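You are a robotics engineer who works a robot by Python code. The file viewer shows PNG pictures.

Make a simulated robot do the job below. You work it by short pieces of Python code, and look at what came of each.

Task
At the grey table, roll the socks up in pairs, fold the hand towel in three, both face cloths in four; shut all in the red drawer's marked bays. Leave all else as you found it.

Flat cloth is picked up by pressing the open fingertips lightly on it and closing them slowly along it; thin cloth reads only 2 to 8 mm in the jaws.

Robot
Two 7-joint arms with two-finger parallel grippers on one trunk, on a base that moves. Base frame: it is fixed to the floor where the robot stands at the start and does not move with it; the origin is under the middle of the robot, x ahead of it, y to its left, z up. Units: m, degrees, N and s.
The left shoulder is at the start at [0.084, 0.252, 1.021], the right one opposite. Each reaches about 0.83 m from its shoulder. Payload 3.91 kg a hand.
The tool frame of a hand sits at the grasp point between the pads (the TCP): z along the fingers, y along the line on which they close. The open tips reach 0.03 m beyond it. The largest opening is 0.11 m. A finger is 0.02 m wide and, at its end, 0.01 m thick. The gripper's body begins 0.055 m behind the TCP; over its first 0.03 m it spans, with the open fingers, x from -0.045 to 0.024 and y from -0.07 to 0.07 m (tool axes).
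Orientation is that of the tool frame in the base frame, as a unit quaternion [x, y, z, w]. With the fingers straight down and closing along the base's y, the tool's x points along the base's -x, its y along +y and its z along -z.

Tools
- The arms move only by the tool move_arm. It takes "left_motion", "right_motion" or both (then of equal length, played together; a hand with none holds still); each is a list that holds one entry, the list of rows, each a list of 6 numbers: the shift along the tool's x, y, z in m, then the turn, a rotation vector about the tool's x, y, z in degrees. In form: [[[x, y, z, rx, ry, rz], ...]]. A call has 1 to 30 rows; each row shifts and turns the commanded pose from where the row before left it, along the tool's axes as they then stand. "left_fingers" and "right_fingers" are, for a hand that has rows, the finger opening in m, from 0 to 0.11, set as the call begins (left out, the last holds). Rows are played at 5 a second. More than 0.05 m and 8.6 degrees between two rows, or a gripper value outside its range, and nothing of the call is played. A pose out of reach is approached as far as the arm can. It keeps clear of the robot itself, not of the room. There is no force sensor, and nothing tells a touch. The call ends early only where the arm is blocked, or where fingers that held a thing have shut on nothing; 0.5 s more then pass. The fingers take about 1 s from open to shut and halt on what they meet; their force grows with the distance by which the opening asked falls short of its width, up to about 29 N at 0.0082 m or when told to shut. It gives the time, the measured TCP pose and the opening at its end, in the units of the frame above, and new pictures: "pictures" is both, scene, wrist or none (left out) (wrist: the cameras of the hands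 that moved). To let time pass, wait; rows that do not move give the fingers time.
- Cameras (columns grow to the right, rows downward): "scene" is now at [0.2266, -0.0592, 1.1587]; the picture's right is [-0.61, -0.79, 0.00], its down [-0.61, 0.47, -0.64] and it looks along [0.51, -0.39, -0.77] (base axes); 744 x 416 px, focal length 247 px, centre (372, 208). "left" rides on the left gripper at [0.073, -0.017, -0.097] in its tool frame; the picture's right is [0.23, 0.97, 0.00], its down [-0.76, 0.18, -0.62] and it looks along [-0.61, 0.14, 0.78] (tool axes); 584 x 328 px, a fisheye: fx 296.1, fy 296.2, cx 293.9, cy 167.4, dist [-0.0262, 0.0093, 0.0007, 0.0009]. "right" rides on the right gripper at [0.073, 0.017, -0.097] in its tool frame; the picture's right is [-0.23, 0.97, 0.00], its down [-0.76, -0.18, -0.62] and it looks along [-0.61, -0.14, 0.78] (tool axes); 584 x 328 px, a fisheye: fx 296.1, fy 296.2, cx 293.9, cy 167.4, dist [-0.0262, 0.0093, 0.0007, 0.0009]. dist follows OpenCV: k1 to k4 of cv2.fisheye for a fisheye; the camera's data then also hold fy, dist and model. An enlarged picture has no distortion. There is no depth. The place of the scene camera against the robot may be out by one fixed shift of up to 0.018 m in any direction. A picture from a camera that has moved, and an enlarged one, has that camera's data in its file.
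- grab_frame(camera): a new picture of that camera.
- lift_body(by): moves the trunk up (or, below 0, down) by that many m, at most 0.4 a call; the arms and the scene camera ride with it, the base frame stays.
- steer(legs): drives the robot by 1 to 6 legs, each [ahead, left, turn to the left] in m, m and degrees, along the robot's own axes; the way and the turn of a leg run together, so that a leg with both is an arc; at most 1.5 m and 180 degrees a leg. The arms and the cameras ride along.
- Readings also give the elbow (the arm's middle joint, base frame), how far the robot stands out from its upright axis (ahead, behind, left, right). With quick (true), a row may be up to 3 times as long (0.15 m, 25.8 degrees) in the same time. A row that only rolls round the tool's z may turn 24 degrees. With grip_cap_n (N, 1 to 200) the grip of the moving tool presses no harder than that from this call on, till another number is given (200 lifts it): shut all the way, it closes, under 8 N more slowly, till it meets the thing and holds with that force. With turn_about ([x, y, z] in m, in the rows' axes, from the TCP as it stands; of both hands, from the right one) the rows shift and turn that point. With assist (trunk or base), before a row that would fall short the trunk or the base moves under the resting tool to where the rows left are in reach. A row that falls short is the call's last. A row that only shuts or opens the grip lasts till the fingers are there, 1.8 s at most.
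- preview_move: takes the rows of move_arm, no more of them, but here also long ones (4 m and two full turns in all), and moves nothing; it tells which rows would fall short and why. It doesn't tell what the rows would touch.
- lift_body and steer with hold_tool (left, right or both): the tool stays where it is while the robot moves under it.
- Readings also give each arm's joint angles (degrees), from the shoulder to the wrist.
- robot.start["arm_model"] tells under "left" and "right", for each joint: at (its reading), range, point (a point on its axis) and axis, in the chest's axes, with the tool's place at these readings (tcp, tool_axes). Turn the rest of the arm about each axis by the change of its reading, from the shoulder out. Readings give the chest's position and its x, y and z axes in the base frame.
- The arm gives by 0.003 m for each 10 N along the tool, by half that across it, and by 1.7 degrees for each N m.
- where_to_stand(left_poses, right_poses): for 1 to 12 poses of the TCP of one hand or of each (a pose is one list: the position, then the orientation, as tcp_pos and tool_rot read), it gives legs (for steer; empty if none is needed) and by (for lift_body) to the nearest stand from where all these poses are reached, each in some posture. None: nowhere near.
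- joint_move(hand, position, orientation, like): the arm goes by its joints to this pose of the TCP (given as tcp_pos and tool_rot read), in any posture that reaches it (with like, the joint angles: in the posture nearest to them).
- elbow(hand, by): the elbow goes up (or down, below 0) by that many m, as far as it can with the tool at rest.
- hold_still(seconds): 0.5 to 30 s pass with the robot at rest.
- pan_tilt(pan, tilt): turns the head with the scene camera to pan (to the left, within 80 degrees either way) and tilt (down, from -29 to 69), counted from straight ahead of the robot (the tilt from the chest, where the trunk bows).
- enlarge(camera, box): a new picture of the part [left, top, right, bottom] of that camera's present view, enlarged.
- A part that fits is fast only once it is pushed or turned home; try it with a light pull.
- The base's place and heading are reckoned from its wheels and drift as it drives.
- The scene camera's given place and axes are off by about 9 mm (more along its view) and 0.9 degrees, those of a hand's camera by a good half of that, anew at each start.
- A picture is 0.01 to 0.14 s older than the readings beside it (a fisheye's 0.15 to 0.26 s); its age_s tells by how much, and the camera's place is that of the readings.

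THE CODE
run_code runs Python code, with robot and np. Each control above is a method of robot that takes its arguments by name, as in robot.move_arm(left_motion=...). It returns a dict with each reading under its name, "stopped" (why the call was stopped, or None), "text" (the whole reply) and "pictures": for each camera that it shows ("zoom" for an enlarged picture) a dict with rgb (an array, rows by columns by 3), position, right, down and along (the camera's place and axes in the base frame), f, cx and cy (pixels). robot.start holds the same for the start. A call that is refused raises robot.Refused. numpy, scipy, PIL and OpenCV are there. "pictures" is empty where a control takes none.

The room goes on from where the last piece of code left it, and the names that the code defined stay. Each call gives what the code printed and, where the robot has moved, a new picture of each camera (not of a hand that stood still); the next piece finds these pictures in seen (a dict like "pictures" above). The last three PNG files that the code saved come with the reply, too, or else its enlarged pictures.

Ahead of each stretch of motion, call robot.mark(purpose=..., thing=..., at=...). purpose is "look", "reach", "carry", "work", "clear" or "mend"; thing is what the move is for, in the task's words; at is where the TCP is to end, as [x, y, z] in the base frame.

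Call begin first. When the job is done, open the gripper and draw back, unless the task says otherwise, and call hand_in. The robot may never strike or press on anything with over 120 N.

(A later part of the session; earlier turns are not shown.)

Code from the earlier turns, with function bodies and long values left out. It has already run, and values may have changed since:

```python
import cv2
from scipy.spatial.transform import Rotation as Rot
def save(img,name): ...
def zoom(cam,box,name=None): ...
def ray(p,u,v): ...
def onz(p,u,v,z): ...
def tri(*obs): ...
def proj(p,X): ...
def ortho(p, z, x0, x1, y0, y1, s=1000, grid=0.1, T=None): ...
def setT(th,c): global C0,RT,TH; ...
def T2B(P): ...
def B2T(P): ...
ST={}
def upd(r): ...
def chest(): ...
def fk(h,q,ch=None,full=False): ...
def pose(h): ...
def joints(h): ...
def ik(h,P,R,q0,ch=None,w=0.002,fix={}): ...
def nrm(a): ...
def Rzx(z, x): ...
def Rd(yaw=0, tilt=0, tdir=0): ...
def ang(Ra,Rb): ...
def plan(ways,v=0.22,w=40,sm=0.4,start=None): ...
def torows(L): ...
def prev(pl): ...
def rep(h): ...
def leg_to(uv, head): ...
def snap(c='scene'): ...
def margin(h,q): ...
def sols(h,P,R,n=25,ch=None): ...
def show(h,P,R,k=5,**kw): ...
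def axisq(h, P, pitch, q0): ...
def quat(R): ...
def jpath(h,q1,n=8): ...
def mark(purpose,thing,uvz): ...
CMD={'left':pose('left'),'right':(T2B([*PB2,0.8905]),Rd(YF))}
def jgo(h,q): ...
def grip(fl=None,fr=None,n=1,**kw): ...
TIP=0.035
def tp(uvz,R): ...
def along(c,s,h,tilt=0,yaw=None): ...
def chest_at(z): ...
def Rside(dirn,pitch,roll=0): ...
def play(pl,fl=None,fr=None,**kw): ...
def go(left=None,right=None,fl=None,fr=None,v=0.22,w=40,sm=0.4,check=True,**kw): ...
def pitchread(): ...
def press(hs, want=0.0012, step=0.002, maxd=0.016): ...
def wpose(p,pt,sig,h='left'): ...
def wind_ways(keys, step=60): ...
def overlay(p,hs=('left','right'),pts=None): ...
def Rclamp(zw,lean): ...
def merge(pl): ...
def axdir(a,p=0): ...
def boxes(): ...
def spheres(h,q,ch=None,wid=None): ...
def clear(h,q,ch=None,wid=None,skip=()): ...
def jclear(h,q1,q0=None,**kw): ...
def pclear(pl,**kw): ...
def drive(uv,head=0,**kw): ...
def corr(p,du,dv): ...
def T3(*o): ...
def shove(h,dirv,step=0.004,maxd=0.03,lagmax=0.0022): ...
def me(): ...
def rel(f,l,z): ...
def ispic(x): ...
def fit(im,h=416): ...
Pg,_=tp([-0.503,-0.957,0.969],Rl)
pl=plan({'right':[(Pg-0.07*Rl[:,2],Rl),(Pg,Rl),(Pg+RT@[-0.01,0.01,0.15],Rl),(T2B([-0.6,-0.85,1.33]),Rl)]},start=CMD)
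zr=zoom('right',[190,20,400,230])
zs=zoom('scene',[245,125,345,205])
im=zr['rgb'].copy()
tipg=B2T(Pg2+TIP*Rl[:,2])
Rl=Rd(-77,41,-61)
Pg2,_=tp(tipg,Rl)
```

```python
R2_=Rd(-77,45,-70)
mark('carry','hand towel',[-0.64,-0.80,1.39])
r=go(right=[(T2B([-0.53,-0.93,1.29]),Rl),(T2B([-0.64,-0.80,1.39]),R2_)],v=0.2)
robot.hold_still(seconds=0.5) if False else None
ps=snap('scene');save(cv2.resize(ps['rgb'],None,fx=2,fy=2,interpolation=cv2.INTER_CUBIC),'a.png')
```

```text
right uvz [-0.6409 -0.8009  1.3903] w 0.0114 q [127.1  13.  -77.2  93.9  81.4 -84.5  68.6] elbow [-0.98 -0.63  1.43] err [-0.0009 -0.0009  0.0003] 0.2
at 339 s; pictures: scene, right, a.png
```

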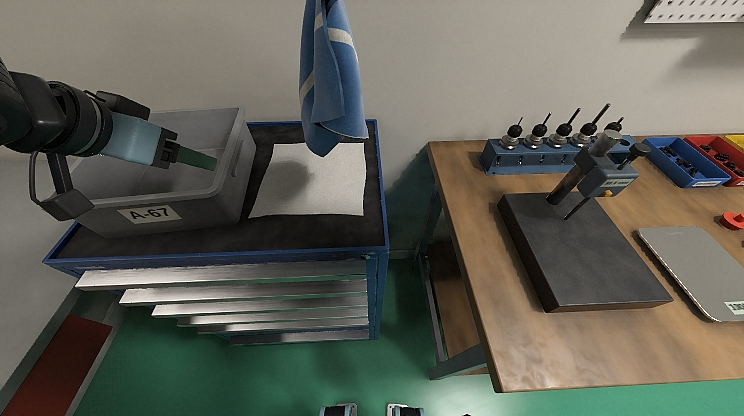

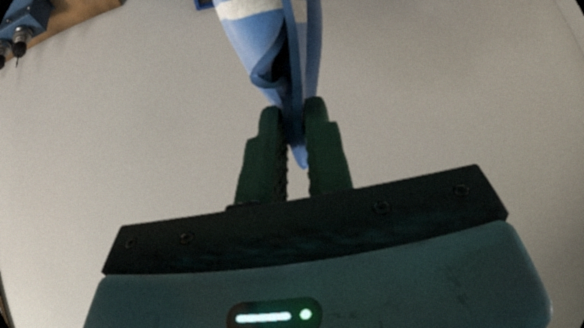

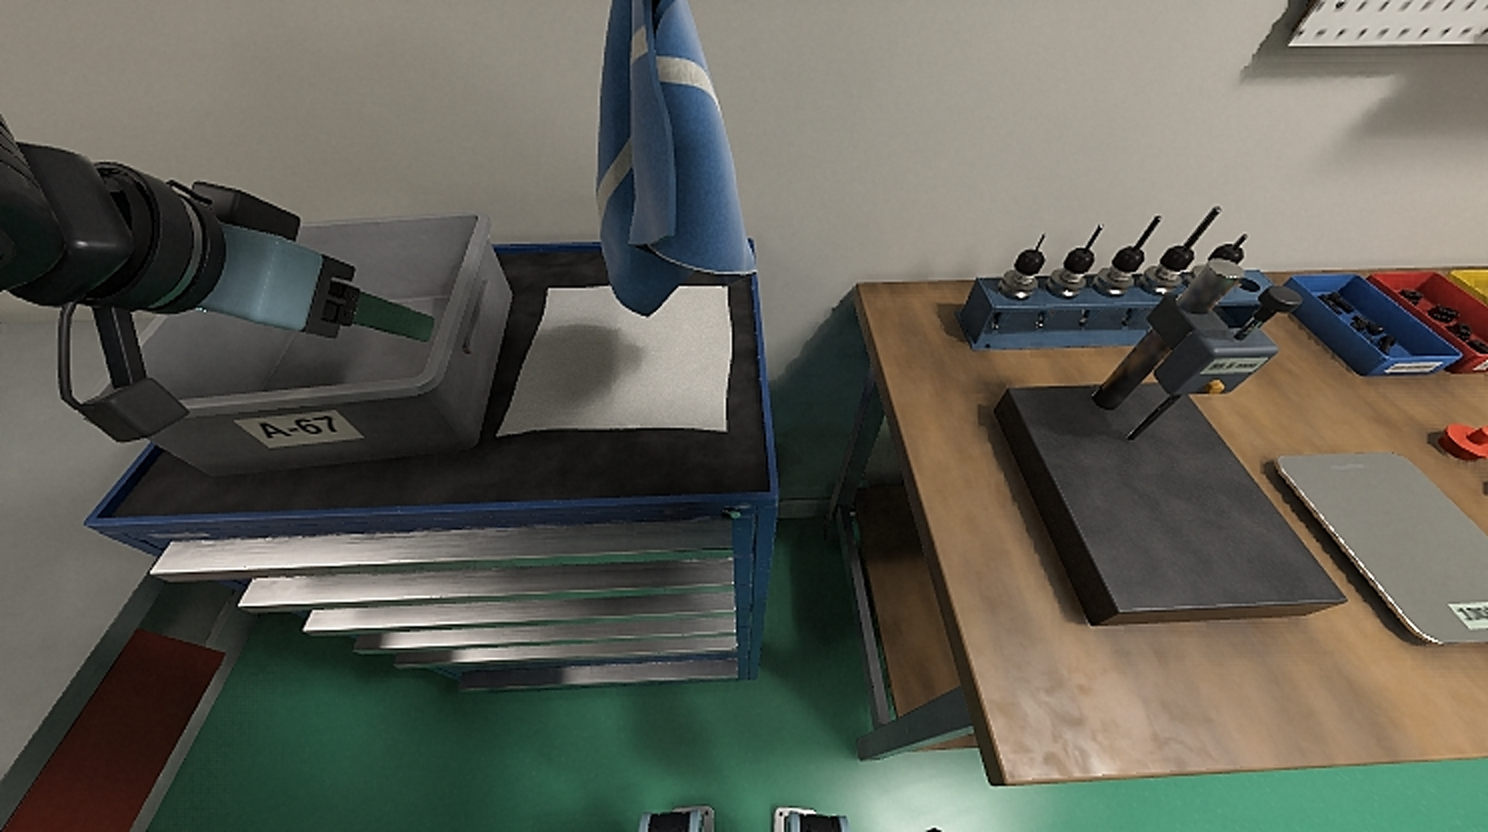

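```python
zs=zoom('scene',[270,0,400,170]);zl=zoom('left',[0,0,200,200]);zr=zoom('right',[180,0,400,150])
save(np.hstack([fit(zs['rgb'],700)[:,300:950],fit(zr['rgb'],700)]),'a.png');save(zl['rgb'],'b.png')
```

```text
at 343 s; pictures: a.png, b.png
```

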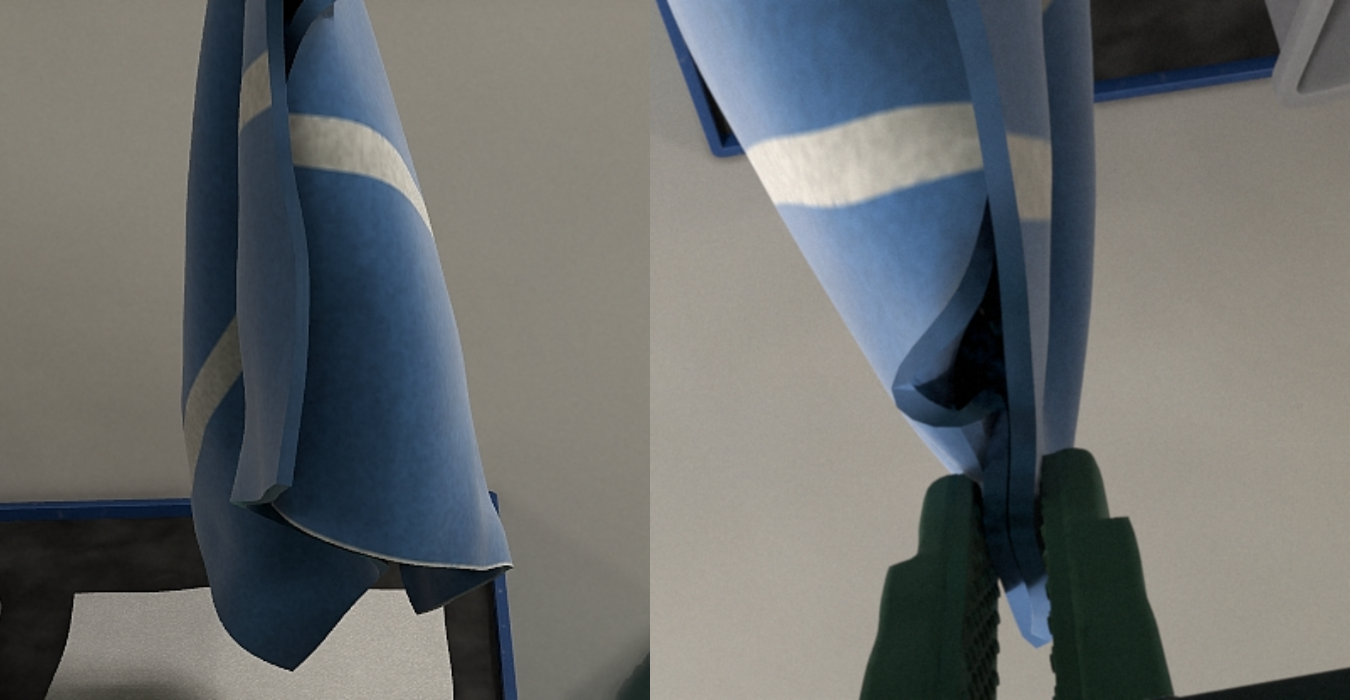

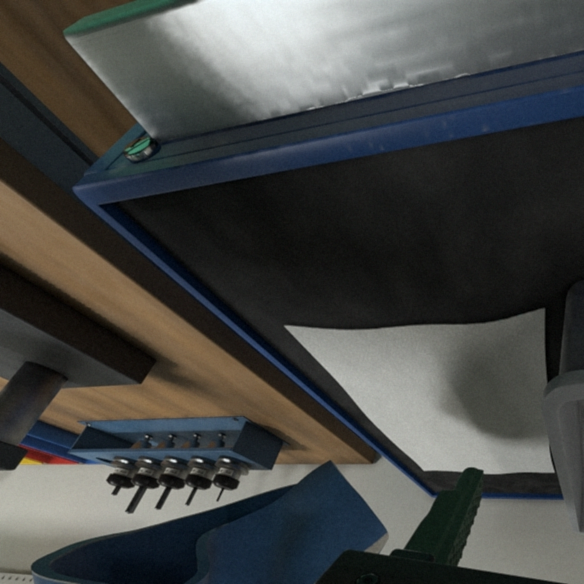

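```python
print('B',T3((zs,(292+300)*416/700,668*416/700),(zl,332,462)))
def legs_for(ps):
    u,v,a=me();out=[];tr=[]
    for U,V,A in ps:
        c,s=np.cos(np.radians(a)),np.sin(np.radians(a));d=np.array([[c,s],[-s,c]])@[U-u,V-v];t=np.radians(A-a)
        Vm=lambda t:np.eye(2) if abs(t)<1e-4 else np.array([[np.sin(t),-(1-np.cos(t))],[1-np.cos(t),np.sin(t)]])/t
        x=np.linalg.solve(Vm(t),d);out.append([float(x[0]),float(x[1]),float(np.degrees(t))])
        for f in np.linspace(0,1,9):
            e=np.array([[c,-s],[s,c]])@(Vm(t*f)@x*f);tr.append((u+e[0],v+e[1],a+np.degrees(t*f)))
        u,v,a=U,V,A
    return out,tr
L,tr=legs_for([(-0.55,-0.25,-30),(-0.30,-0.33,0)]);print(np.round(L,3))
for u,v,a in tr:
    t=np.array([u+0.47*np.cos(np.radians(a)),v+0.47*np.sin(np.radians(a))]);d=np.linalg.norm(np.maximum(np.maximum([-0.40,-1.08]-t,t-[-0.08,-0.77]),0))
    print(np.round([u,v,a],2),t.round(2),round(d,3))
```

```text
B (array([-0.6002, -0.833 ,  1.085 ]), 0.0011)
[[-0.041  0.153 63.3  ]
 [ 0.265 -0.013 30.   ]]
[ -0.66  -0.35 -93.3 ] [-0.69 -0.82] 0.287
[ -0.64  -0.35 -85.39] [-0.6  -0.82] 0.203
[ -0.62  -0.34 -77.47] [-0.52 -0.8 ] 0.12
[ -0.61  -0.33 -69.56] [-0.44 -0.77] 0.041
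[ -0.59  -0.32 -61.65] [-0.37 -0.73] 0.039
[ -0.58  -0.3  -53.74] [-0.3  -0.68] 0.088
[ -0.57  -0.29 -45.82] [-0.24 -0.62] 0.147
[ -0.56  -0.27 -37.91] [-0.19 -0.56] 0.212
[ -0.55  -0.25 -30.  ] [-0.14 -0.48] 0.285
[ -0.55  -0.25 -30.  ] [-0.14 -0.48] 0.285
[ -0.52  -0.27 -26.25] [-0.1  -0.47] 0.295
[ -0.49  -0.28 -22.5 ] [-0.06 -0.46] 0.309
[ -0.46  -0.3  -18.75] [-0.02 -0.45] 0.33
[ -0.43  -0.31 -15.  ] [ 0.02 -0.43] 0.357
[ -0.4   -0.32 -11.25] [ 0.06 -0.41] 0.39
[-0.37 -0.32 -7.5 ] [ 0.1  -0.38] 0.426
[-0.33 -0.33 -3.75] [ 0.14 -0.36] 0.465
[-0.3  -0.33 -0.  ] [ 0.17 -0.33] 0.506
at 343 s; pictures: none, as the robot has not moved
```

```python
mark('carry','hand towel',[0.15,-0.33,1.39])
r=upd(robot.steer(legs=L));print(r['stopped'],me())
for h in('left','right'):CMD[h]=pose(h);print(rep(h))
ps=snap('scene')
save(ortho(ps,0.858,-0.1,0.75,-0.8,0.1,s=1000,grid=0.1,T=T2B),'a.png')
```

```text
None (np.float64(-0.30080878002979816), np.float64(-0.32128667550489004), np.float64(2.4000000000000004))
left uvz [ 0.0884 -0.0052  1.17  ] w 0.0698 q [ 65.3  68.1 -38.6 134.8  69.6 -90.2  41.9] elbow [-0.19  0.24  1.2 ]
right uvz [ 0.1463 -0.2545  1.3889] w 0.0076 q [127.1  12.9 -77.3  94.   81.1 -84.5  68.8] elbow [ 0.01 -0.61  1.43]
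at 348 s; pictures: scene, right, left, a.png
```

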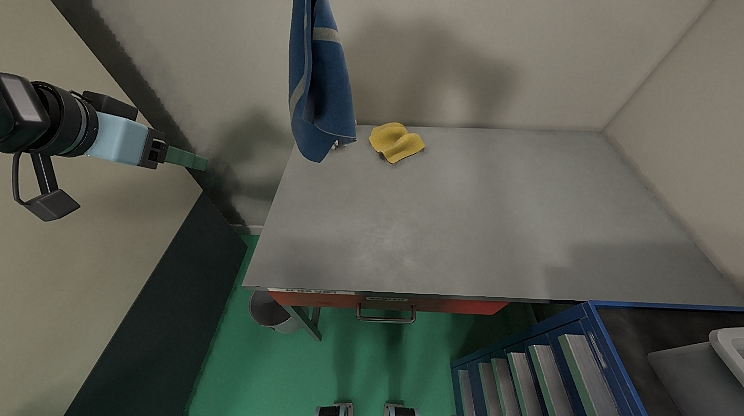

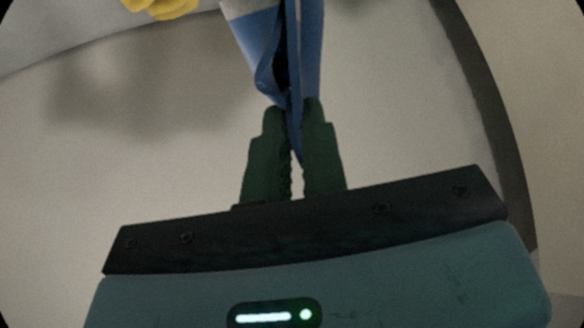

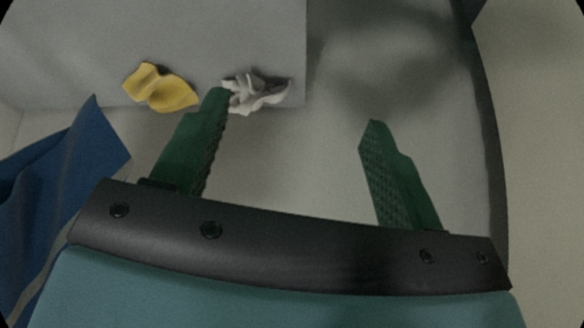

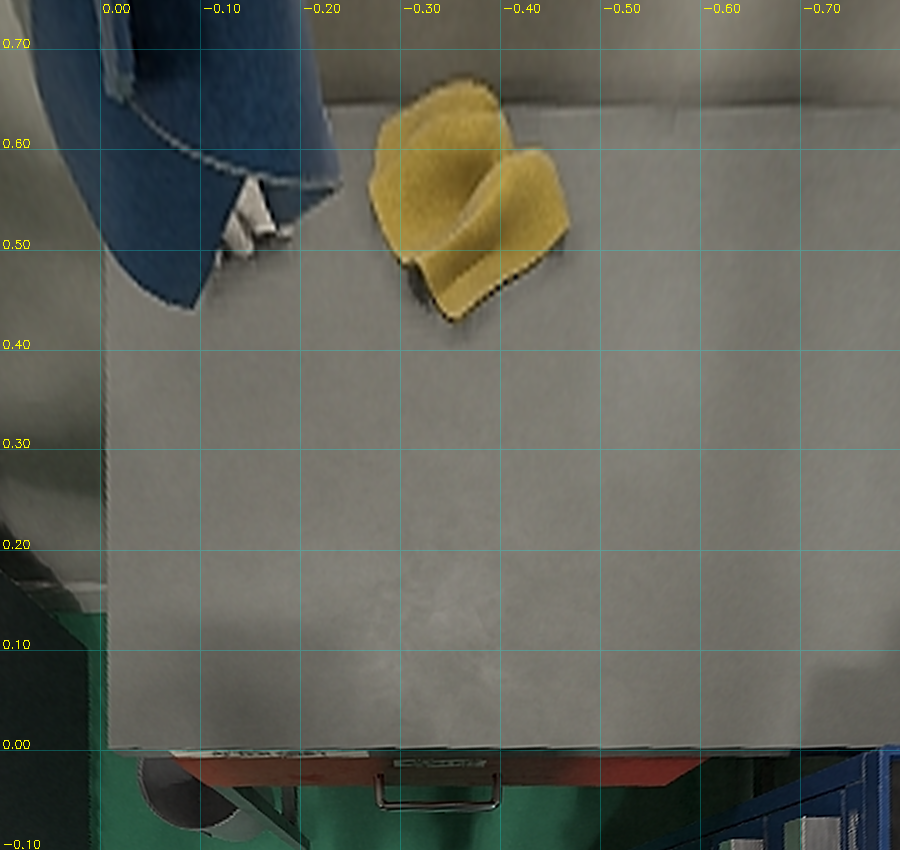

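```python
zs=zoom('scene',[265,40,385,170]);zl=zoom('left',[0,70,170,240])
print(rep('right'),ST['time_s'])
save(np.hstack([fit(zs['rgb'],584),zl['rgb']]),'a.png');print(fit(zs['rgb'],584).shape)
```

```text
right uvz [ 0.1463 -0.2545  1.3889] w 0.0076 q [127.1  12.9 -77.3  94.   81.1 -84.5  68.8] elbow [ 0.01 -0.61  1.43] 348.0
(584, 1044, 3)
at 352 s; pictures: a.png
```

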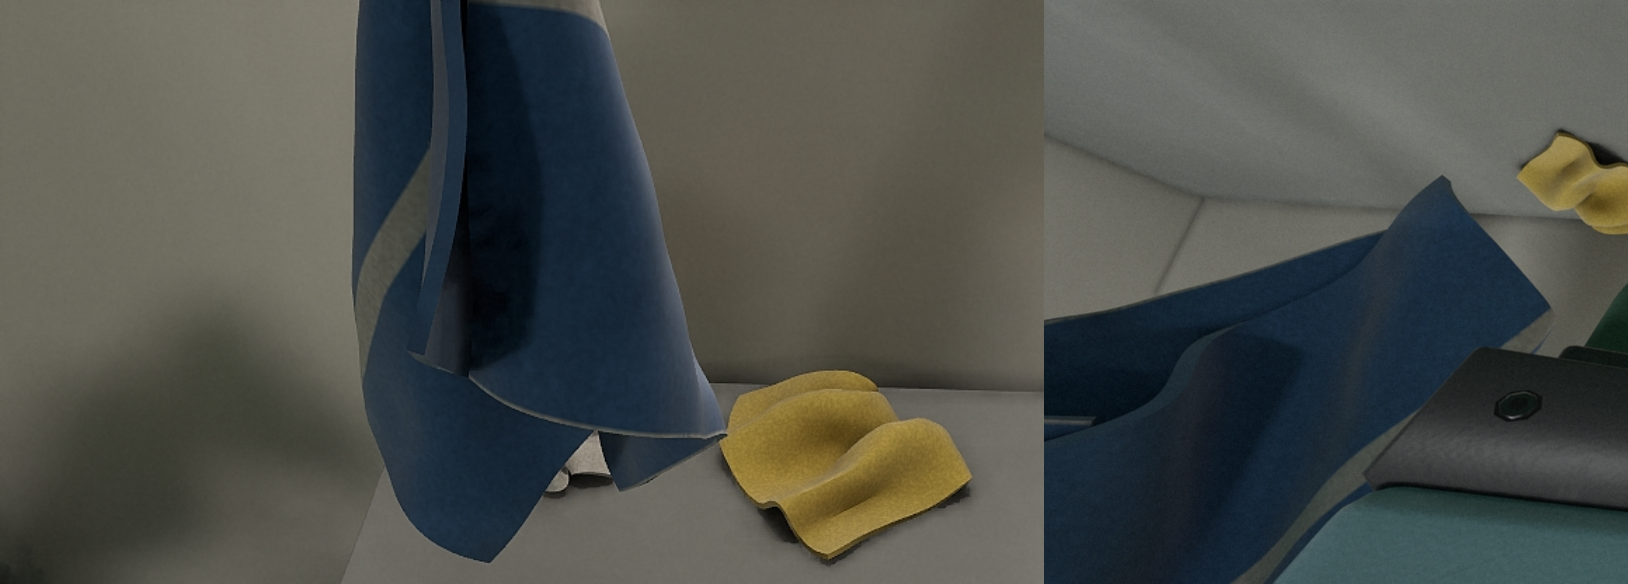

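```python
k2=416/584
def curve3(pa,ptsa,pb,ptsb,n=40):
    # for each point of view a, the best match on the polyline of view b
    ptsb=np.array(ptsb,float);d=np.concatenate([[0],np.cumsum(np.linalg.norm(np.diff(ptsb,axis=0),axis=1))]);s=np.linspace(0,d[-1],n*5)
    Q=np.stack([np.interp(s,d,ptsb[:,0]),np.interp(s,d,ptsb[:,1])],1);out=[]
    for a in ptsa:
        c=[tri((pa,*a),(pb,*q)) for q in Q];i=int(np.argmin([max(e) for x,e in c]));out.append(B2T(c[i][0]));print(a,Q[i].round(0),out[-1].round(3),max(c[i][1]))
    return np.array(out)
Bp=T3((zs,490*k2,562*k2),(zl,401,177));print(Bp)
le=curve3(zl,[(450,240),(506,307)],zs,np.array([(490,562),(595,432),(640,375)])*k2)
se=curve3(zl,[(365,205),(330,250),(250,300),(160,345)],zs,np.array([(490,562),(445,550),(415,535),(385,470),(365,400),(355,300)])*k2)
```

```text
(array([ 0.1563, -0.1976,  1.0908]), 0.0002)
(450, 240) [405. 331.] [ 0.222 -0.222  1.091] 0.0
(506, 307) [456. 267.] [ 0.306 -0.243  1.095] 0.0108
(365, 205) [309. 388.] [ 0.134 -0.185  1.119] 0.0
(330, 250) [287. 363.] [ 0.125 -0.181  1.144] 0.0001
(250, 300) [277. 341.] [ 0.111 -0.185  1.169] 0.0001
(160, 345) [271. 325.] [ 0.099 -0.19   1.188] 0.0001
at 352 s; pictures: none, as the robot has not moved
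```

```python
def Rh(az,pitch,camdown=True):
    a,p=np.radians([az,pitch]);return Rzx([np.cos(a)*np.cos(p),np.sin(a)*np.cos(p),-np.sin(p)],[0,0,-1 if camdown else 1])
RB=Rh(-22,0);PB,_=tp([0.180,-0.207,1.107],RB)
ways=[(T2B([0.04,-0.11,1.11]),Rh(-20,15)),(PB-0.06*RB[:,2],RB)]
pl=plan({'left':ways+[(PB,RB)]},start=CMD);print(prev(pl)['text'][:300],pclear(pl))
show('left',PB,RB,k=4)
for z in(1.3,1.36):
  for R in(Rd(-90,0),Rd(-90,30,-90),Rd(-90,45,-90),Rd(-90,60,-90)):
    print(z);show('left',T2B([0.15,-0.2,z]),R,k=2)
```

```text
left hand would fall short: row 3, 4, 5, 6, 7 (row 3: joint 4 at its end (1 is at the shoulder); short by 0.013 m and 4.0 degrees; another posture of the arm reaches the last pose; with assist the robot looks for a place from which the rows are in reach) {'left': ((0.149, 'cam', 'top'), array([ 27.,  36., -43., 132., -17., -43.,  53.]))}
   [  78.   49. -101.  132.  -32.  -62.  101.] m 12 elbow [-0.09  0.17  1.17]
   [  7.  -2. -13. 132.  18. -43. -15.] m 12 elbow [-0.28 -0.09  0.93]
   [ 21.  30. -35. 132. -11. -41.  41.] m 12 elbow [-0.22  0.08  0.98]
   [ 12.  15. -23. 132.   4. -40.  13.] m 12 elbow [-0.25  0.01  0.94]
1.3
   [ 139.   20. -111.   81.  -51.   92.  142.] m 23 elbow [-0.06  0.03  1.46]
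   [ 136.   21. -106.   81.  125.  -94.  -36.] m 21 elbow [-0.05  0.03  1.45]
1.3
   [128.  36. -99.  89. 133. -76. -40.] m 31 elbow [-0.06  0.11  1.4 ]
   [ 150.   26. -133.   89.  -18.   64.  120.] m 14 elbow [-0.1   0.07  1.49]
1.3
   [106.  40. -71.  93. 124. -77. -35.] m 38 elbow [-0.04  0.14  1.31]
   [ 98.  38. -59.  93. -63.  83. 149.] m 23 elbow [-0.03  0.13  1.27]
1.3
   [ 96.  44. -64.  96. 130. -67. -40.] m 34 elbow [-0.06  0.15  1.27]
   [ 76.  30. -31.  96. 108. -88. -29.] m 27 elbow [-0.02  0.09  1.18]
1.36
   [ 140.   17. -105.   72.  -52.  101.  140.] m 14 elbow [-0.06  0.01  1.47]
   [ 125.   18.  -81.   72.  111. -114.  -32.] m 1 elbow [-0.02  0.02  1.41]
1.36
   [129.  32. -92.  81. 134. -85. -38.] m 30 elbow [-0.06  0.1   1.41]
   [113.  30. -66.  81. 117. -98. -29.] m 17 elbow [-0.02  0.08  1.35]
1.36
   [124.  39. -88.  86. -41.  75. 139.] m 33 elbow [-0.06  0.13  1.38]
   [112.  37. -70.  86. -53.  83. 146.] m 26 elbow [-0.04  0.12  1.34]
1.36
   [120.  44. -89.  90. -31.  63. 132.] m 40 elbow [-0.07  0.15  1.36]
   [ 91.  35. -44.  90. 119. -82. -30.] m 33 elbow [-0.02  0.11  1.25]
at 352 s; pictures: scene
```

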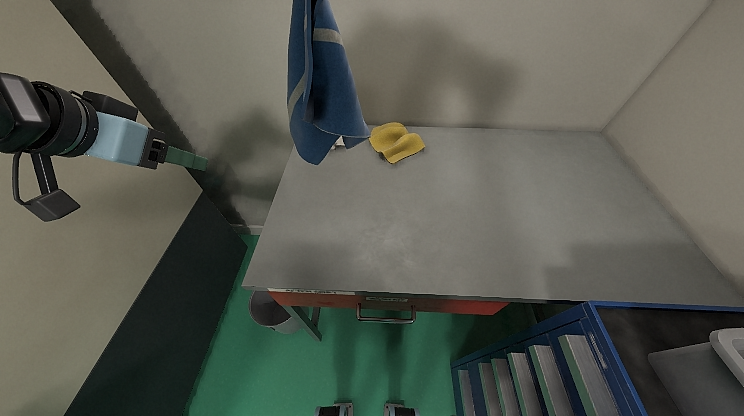

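```python
P0,R0_=CMD['right'];rz=Rot.from_euler('z',-25,degrees=True).as_matrix()
Pn=T2B([0.21,-0.29,1.385]);Rn=rz@R0_
Bn=B2T(Pn+rz@(T2B([0.180,-0.207,1.107])-P0));print(Bn)
RB=Rh(-47,0);PB,_=tp(Bn,RB)
wl=[(T2B([0.13,-0.09,1.12]),Rh(-30,22)),(PB-0.08*RB[:,2],RB)];wr=[((P0+Pn)/2,Rot.from_euler('z',-12.5,degrees=True).as_matrix()@R0_),(Pn,Rn)]
pl=plan({'left':wl,'right':wr},start=CMD);print(prev(pl)['text'][:300],pclear(pl))
mark('reach','hand towel',B2T(PB))
r=go(left=wl,right=wr,fl=0.06,v=0.15,w=35)
zs=zoom('scene',[290,30,420,160]);zl=zoom('left',[170,10,400,240])
save(np.hstack([fit(zs['rgb'],584),zl['rgb']]),'a.png')
```

```text
[ 0.2606 -0.2611  1.1031]
every row is in reach {'left': ((0.145, 'cam', 'top'), array([ 44.,  51., -53., 116.,  31.,  -7.,  27.])), 'right': ((0.213, 'upper', 'tub'), array([129.,   9., -85.,  82.,  76., -92.,  81.]))}
left uvz [ 0.1815 -0.1773  1.1034] w 0.0600 q [ 44.1  51.  -52.5 116.2  33.1  -6.7  25.7] elbow [-0.17  0.18  1.09] err [-0.0007 -0.0003  0.0003] 0.2
right uvz [ 0.209  -0.2896  1.3854] w 0.0075 q [128.4   8.5 -83.9  81.9  75.2 -93.1  80.6] elbow [ 0.   -0.58  1.43] err [-0.001   0.0004  0.0004] 0.2
at 356 s; pictures: scene, right, left, a.png
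```

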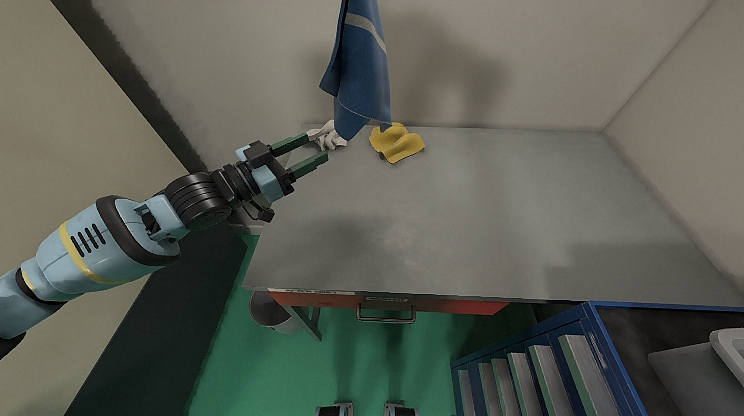

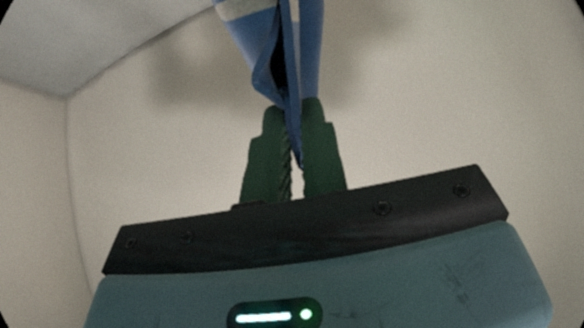

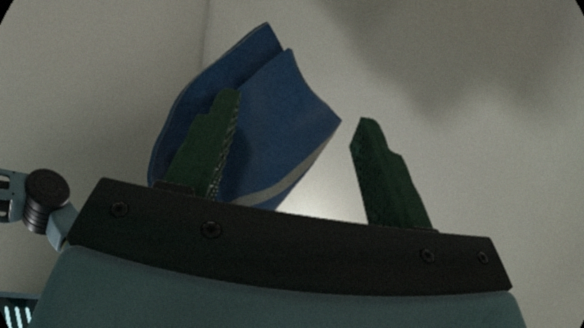

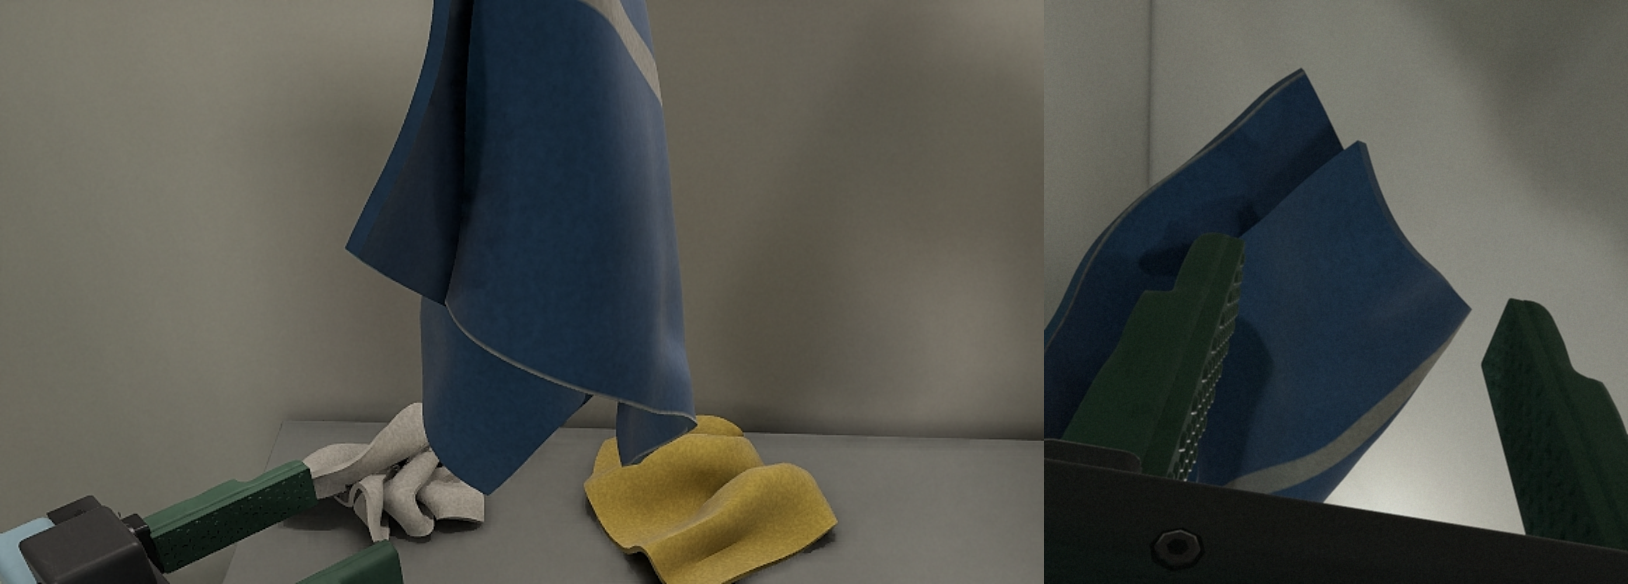

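```python
zs=zoom('scene',[290,30,420,160]);zl=zoom('left',[170,10,400,240])
save(np.hstack([fit(zs['rgb'],584),zl['rgb']]),'a.png')
print(T3((zs,487*k2,494*k2),(zl,318,142)))
```

```text
(array([ 0.2406, -0.2457,  1.0842]), 0.0027)
at 358 s; pictures: a.png
```

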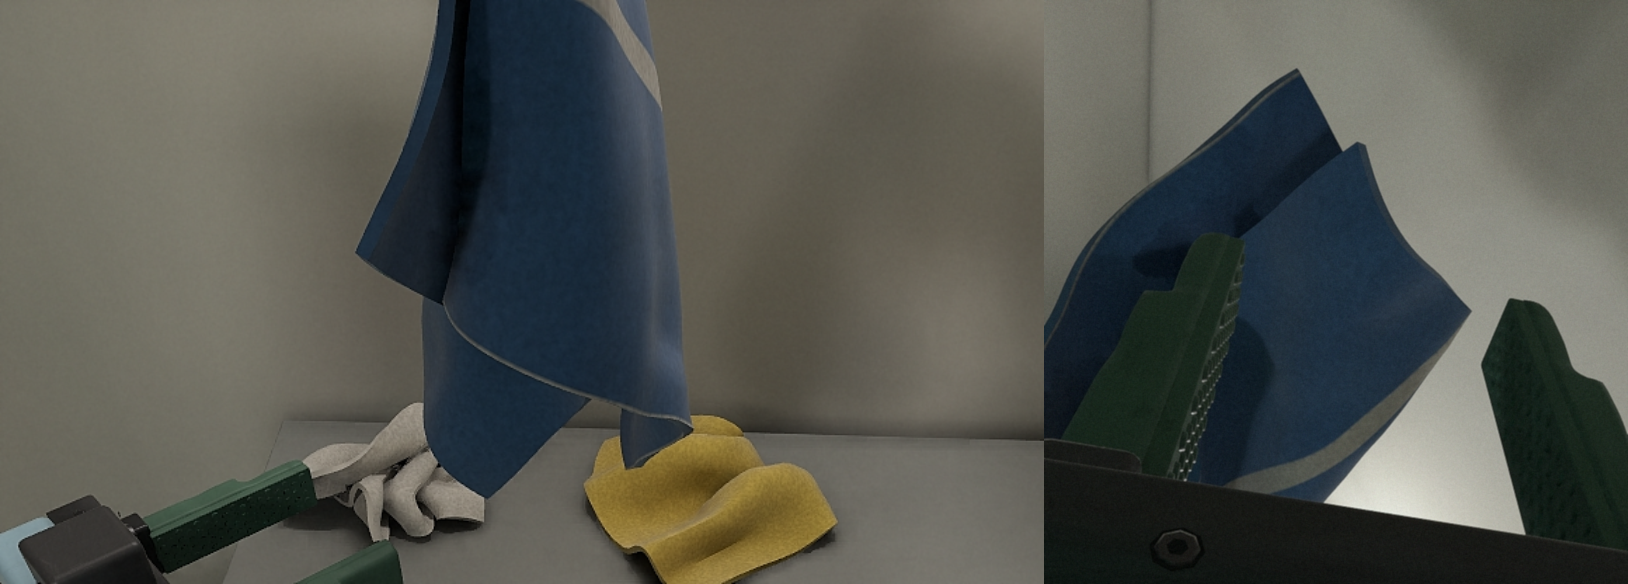

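```python
Bp=T3((zs,487*k2,498*k2),(zl,318,144))[0]
le=curve3(zl,[(335,195),(360,245),(426,310)],zs,np.array([(487,498),(590,400),(640,350)])*k2)
se=curve3(zl,[(270,180),(200,236)],zs,np.array([(487,498),(450,475),(428,445),(424,400),(424,300)])*k2)
P,R=pose('left')
for x in [Bp,*le,*se]:print((R.T@(T2B(x)-P)).round(3))
```

```text
(335, 195) [347. 355.] [ 0.239 -0.241  1.09 ] 0.0052
(360, 245) [347. 355.] [ 0.239 -0.235  1.096] 0.0131
(426, 310) [347. 355.] [ 0.243 -0.222  1.1  ] 0.0264
(270, 180) [347. 355.] [ 0.226 -0.247  1.094] 0.0017
(200, 236) [347. 355.] [ 0.206 -0.251  1.11 ] 0.0012
[ 0.02  -0.004  0.089]
[ 0.013 -0.001  0.085]
[0.007 0.003 0.081]
[0.004 0.014 0.074]
[ 0.009 -0.015  0.081]
[-0.006 -0.032  0.07 ]
at 358 s; pictures: none, as the robot has not moved
```

```python
le=curve3(zl,[(335,195),(360,245),(426,310)],zs,np.array([(487,498),(450,475),(428,445),(424,400),(424,300)])*k2)
se=curve3(zl,[(270,180),(200,236)],zs,np.array([(487,498),(590,400),(640,350)])*k2)
for x in [Bp,*le,*se]:print((R.T@(T2B(x)-P)).round(3))
print('C',T3((zs,627*k2,468*k2),(zl,254,69)))
```

```text
(335, 195) [332. 346.] [ 0.238 -0.235  1.093] 0.0
(360, 245) [314. 329.] [ 0.241 -0.224  1.103] 0.0001
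(426, 310) [302. 266.] [ 0.275 -0.214  1.127] 0.0
(270, 180) [347. 355.] [ 0.226 -0.247  1.094] 0.0017
(200, 236) [347. 355.] [ 0.206 -0.251  1.11 ] 0.0012
[ 0.02  -0.004  0.089]
[0.011 0.002 0.081]
[0.    0.012 0.075]
[-0.024  0.043  0.091]
[ 0.009 -0.015  0.081]
[-0.006 -0.032  0.07 ]
C (array([ 0.2672, -0.3104,  1.0822]), 0.0021)
at 358 s; pictures: none, as the robot has not moved
```

```python
zl2=zoom('left',[120,0,420,300]);im=zl2['rgb'].copy();ims=fit(zs['rgb'],584).copy()
cols=[(255,0,0),(0,255,0),(255,255,0),(0,255,255),(255,0,255),(255,128,0),(255,255,255)]
for c,(u,v) in zip(cols,[(487,498),(540,447),(590,400),(428,445),(424,330),(627,468),(357,252)]):
    o,d=ray(zs,u*k2,v*k2);ts=np.arange(0.36,0.66,0.02);q=proj(zl2,[o+d*t for t in ts]);cv2.circle(ims,(u,v),4,c,-1)
    for (a,b),t in zip(q,ts):
        cv2.circle(im,(int(a),int(b)),2,c,-1)
        if abs(t*100%10)<0.5 or abs(t*100%10-10)<0.5:cv2.putText(im,'%.1f'%t,(int(a),int(b)-4),0,0.35,c,1)
save(np.hstack([ims[:,250:800],cv2.resize(im,(584,584))]),'a.png');save(cv2.resize(im,None,fx=1.7,fy=1.7),'b.png')
```

```text
at 358 s; pictures: a.png, b.png
```

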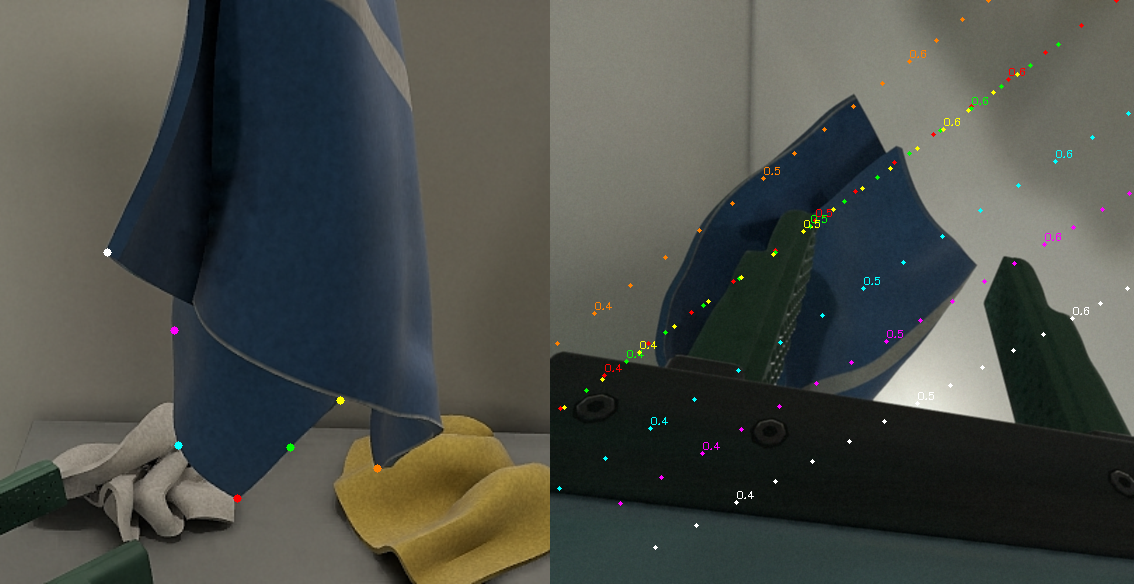

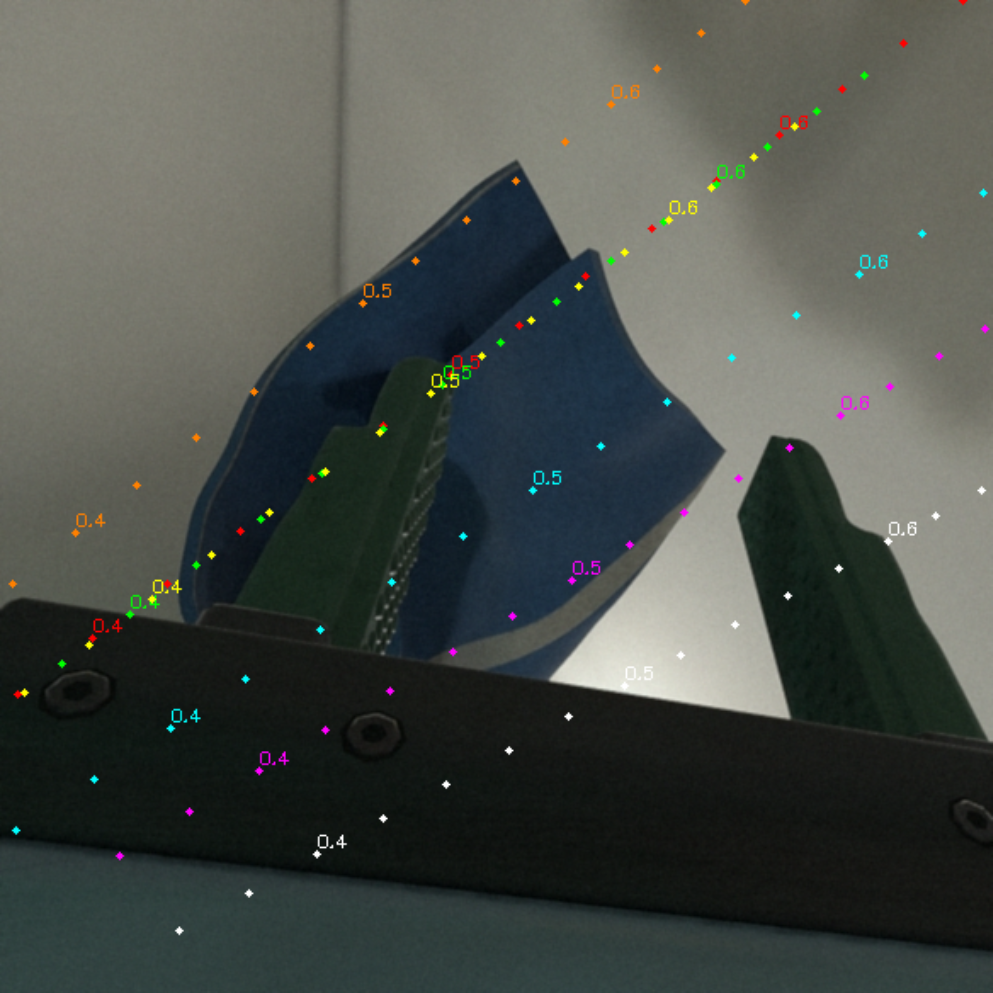

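```python
zr=zoom('right',[200,0,380,40]);zs=zoom('scene',[290,0,420,130])
im=zr['rgb'].copy();print(im.shape,zr['f'])
zr=zoom('right',[130,0,450,30]);im=zr['rgb'].copy();print(im.shape,zr['f'])
zsA=zoom('scene',[290,30,420,160])
o,d=ray(zsA,357*k2,252*k2);ts=np.arange(0.36,0.6,0.02);q=proj(zr,[o+d*t for t in ts])
for (a,b),t in zip(q,ts):
    cv2.circle(im,(int(a),int(b)),2,(255,0,0),-1);cv2.putText(im,'%.2f'%t,(int(a),int(b)-4),0,0.3,(255,255,0),1)
    print(round(t,2),B2T(o+d*t).round(3),round(a),round(b),round(np.linalg.norm(o+d*t-pose('right')[0]-0.02*pose('right')[1][:,2]),3))
save(np.hstack([fit(zs['rgb'],800)[:,350:1100],fit(im,800)]),'a.png')
```

```text
(584, 584, 3) 814.4
(584, 584, 3) 417.1
0.36 [ 0.123 -0.233  1.257] 329 -776 0.162
0.38 [ 0.141 -0.228  1.248] 363 -469 0.16
0.4 [ 0.158 -0.224  1.239] 382 -292 0.161
0.42 [ 0.176 -0.219  1.231] 395 -178 0.164
0.44 [ 0.193 -0.214  1.222] 404 -98 0.169
0.46 [ 0.211 -0.21   1.214] 410 -39 0.177
0.48 [ 0.228 -0.205  1.205] 415 7 0.186
0.5 [ 0.246 -0.201  1.197] 419 43 0.197
0.52 [ 0.263 -0.196  1.188] 423 72 0.209
0.54 [ 0.281 -0.191  1.18 ] 425 96 0.223
0.56 [ 0.298 -0.187  1.171] 428 117 0.237
0.58 [ 0.316 -0.182  1.163] 429 134 0.252
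at 358 s; pictures: a.png
```

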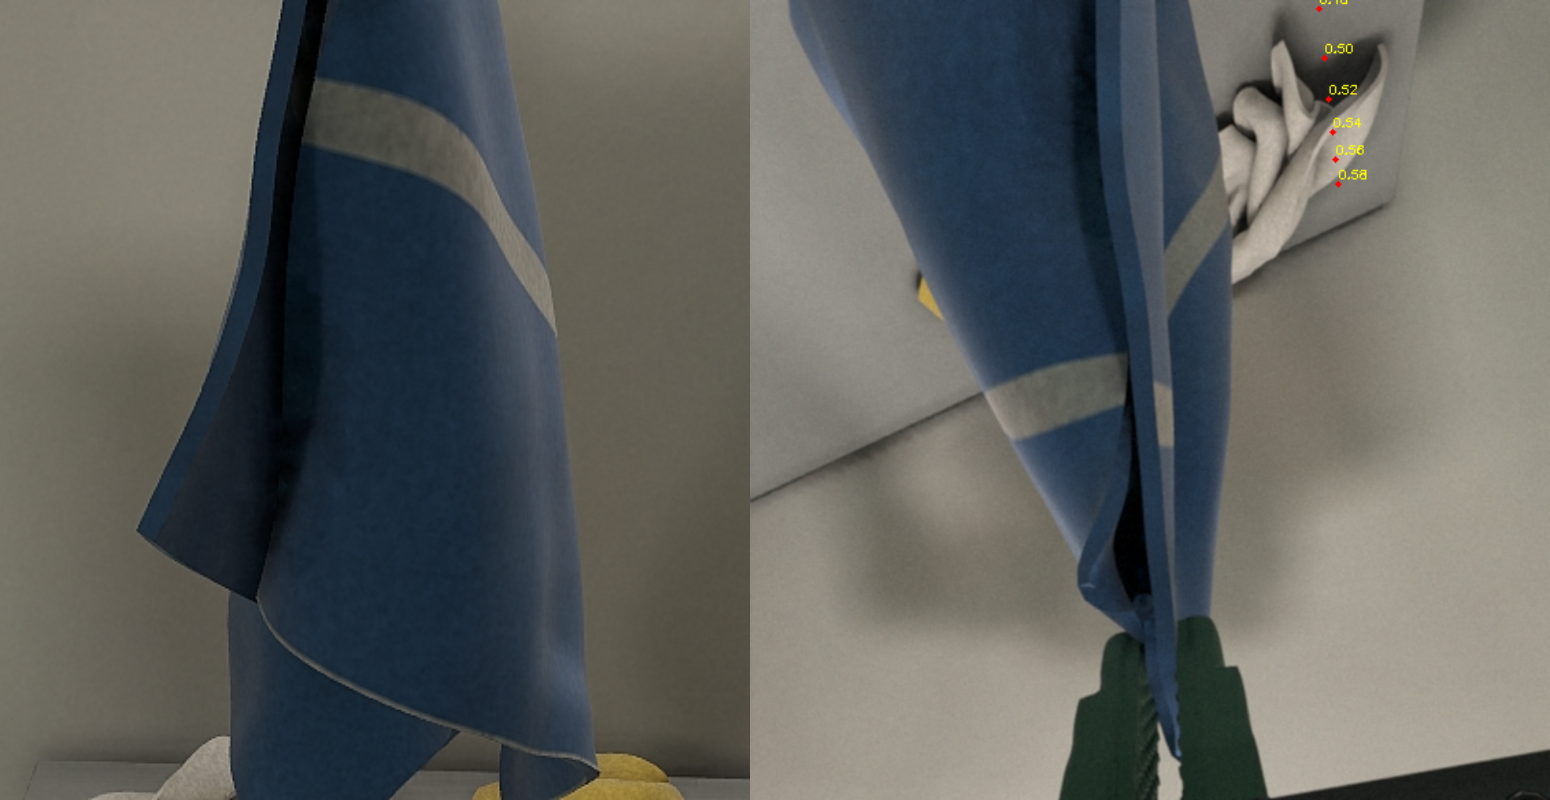

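```python
RA=Rh(-47,-15);Ag=np.array([0.165,-0.222,1.237]);PA=T2B(Ag)-0.085*RA[:,2]
wl=[(T2B([0.125,-0.15,1.15]),Rh(-47,-6)),(PA,RA)]
pl=plan({'left':wl},start=CMD);print(prev(pl)['text'][:300],pclear(pl))
mark('reach','hand towel',Ag)
r=go(left=wl,fl=0.045,v=0.15,w=35)
zs=zoom('scene',[280,10,410,140]);zl=zoom('left',[170,0,400,230])
save(np.hstack([fit(zs['rgb'],584),zl['rgb']]),'a.png')
```

```text
every row is in reach {'left': ((0.15, 'cam', 'top'), array([ 28.,  51., -28., 134.,  29.,  -9.,  30.]))}
left uvz [ 0.1077 -0.1619  1.216 ] w 0.0449 q [ 27.3  50.6 -27.4 134.5  29.3  -9.6  29.7] elbow [-0.22  0.18  1.06] err [-0.0013  0.0001  0.001 ] 0.1
at 360 s; pictures: scene, left, a.png
```

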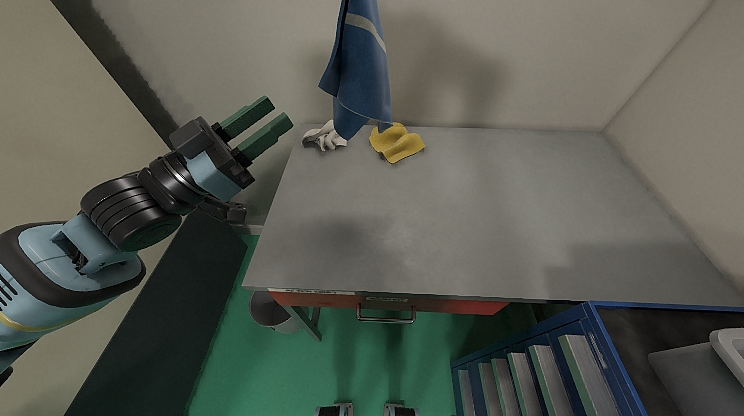

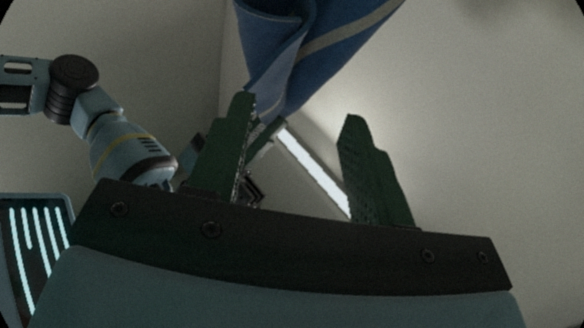

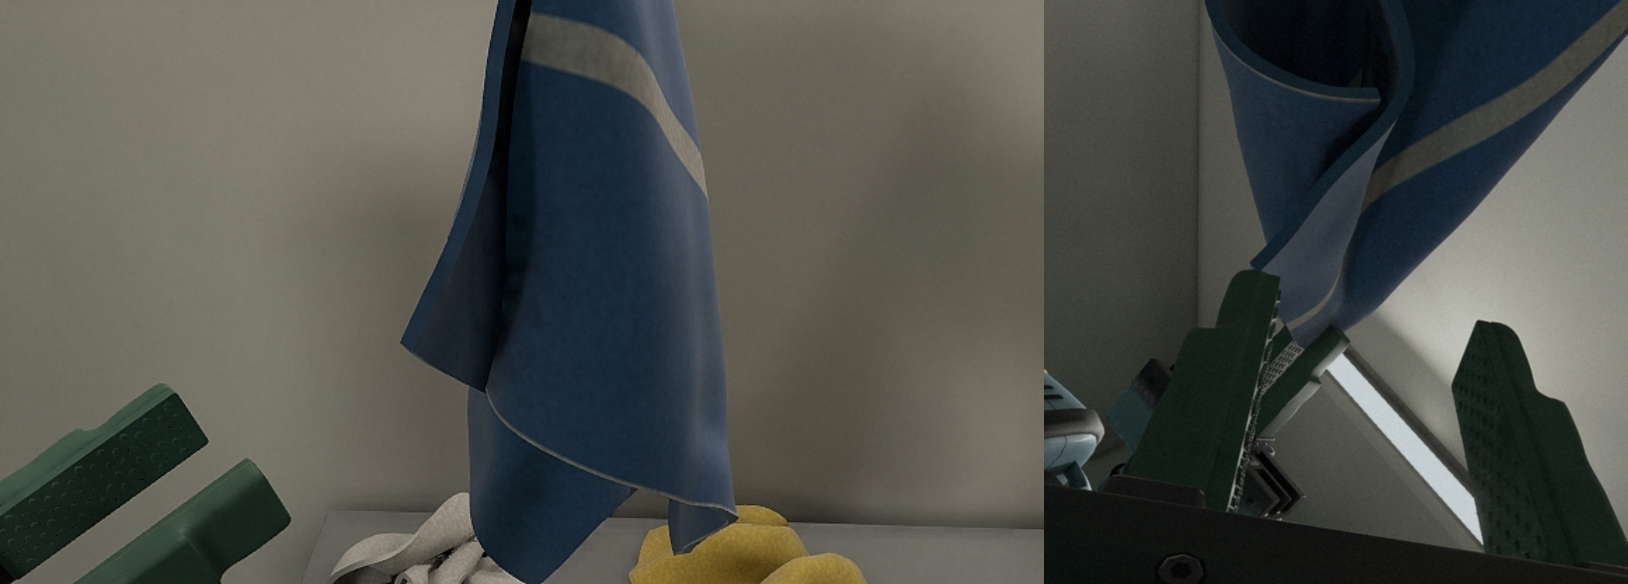

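```python
Ap=T3((zs,402*k2,343*k2),(zl,208,263));Dp=T3((zs,487*k2,391*k2),(zl,335,95));print(Ap,Dp)
se=curve3(zl,[(240,230),(280,180),(330,130)],zs,np.array([(402,343),(487,391),(560,420)])*k2)
P,R=pose('left')
for x in [Ap[0],Dp[0],*se]:print((R.T@(T2B(x)-P)).round(3))
```

```text
(array([ 0.1346, -0.2337,  1.2471]), 0.0051) (array([ 0.1829, -0.2464,  1.2085]), 0.003)
(240, 230) [318. 262.] [ 0.146 -0.24   1.237] 0.0001
(280, 180) [333. 271.] [ 0.161 -0.243  1.226] 0.0001
(330, 130) [344. 277.] [ 0.179 -0.244  1.214] 0.0
[-0.012 -0.029  0.076]
[ 0.037 -0.003  0.107]
[ 0.001 -0.025  0.086]
[ 0.015 -0.016  0.095]
[ 0.03  -0.004  0.104]
at 360 s; pictures: none, as the robot has not moved
```

```python
RA=Rh(-30,-10)
wl=[tp([0.112,-0.214,1.242],Rh(-35,-11)),tp([0.166,-0.246,1.252],RA)]
pl=plan({'left':wl},start=CMD);print(prev(pl)['text'][:300],pclear(pl))
r=go(left=wl,fl=0.04,v=0.08,w=25,sm=0.2)
zs=zoom('scene',[280,10,410,140]);zl=zoom('left',[170,0,400,230])
save(np.hstack([fit(zs['rgb'],584),zl['rgb']]),'a.png')
```

```text
every row is in reach {'left': ((0.136, 'elbow', 'top'), array([ 35.,  22., -31., 137.,   6., -49.,  29.]))}
Traceback (most recent call last):
  File "code140", line 5, in <module>
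    r=go(left=wl,fl=0.04,v=0.08,w=25,sm=0.2)
  File "code42", line 22, in go
    if not t.startswith('every'): raise RuntimeError(t)
                                  ^^^^^^^^^^^^^^^^^^^^^
RuntimeError: left hand would fall short: row 3, 4 (row 3: joint 4 at its end (1 is at the shoulder); short by 0.005 m and 1.0 degrees; another posture of the arm reaches the last pose; with assist the robot looks for a place from which the rows are in reach)
at 360 s; pictures: scene
```

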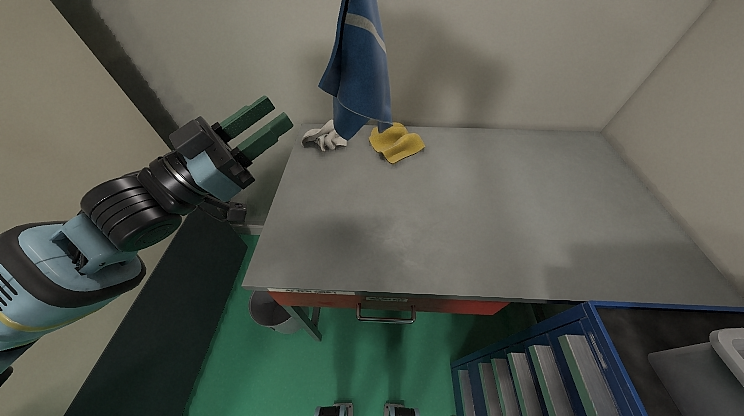

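```python
RA=Rh(-33,-10)
wl=[tp([0.116,-0.215,1.242],Rh(-43,-11)),tp([0.166,-0.247,1.252],RA)]
r=go(left=wl,fl=0.04,v=0.08,w=25,sm=0.2)
zs=zoom('scene',[280,10,410,140]);zl=zoom('left',[170,0,400,230])
save(np.hstack([fit(zs['rgb'],584),zl['rgb']]),'a.png')
```

```text
left uvz [ 0.1363 -0.2281  1.2473] w 0.0399 q [ 36.2  24.3 -31.1 136.9   9.9 -45.9  29.3] elbow [-0.14  0.06  1.  ] err [-0.0007  0.0001  0.0014] 0.1
at 362 s; pictures: scene, left, a.png
```

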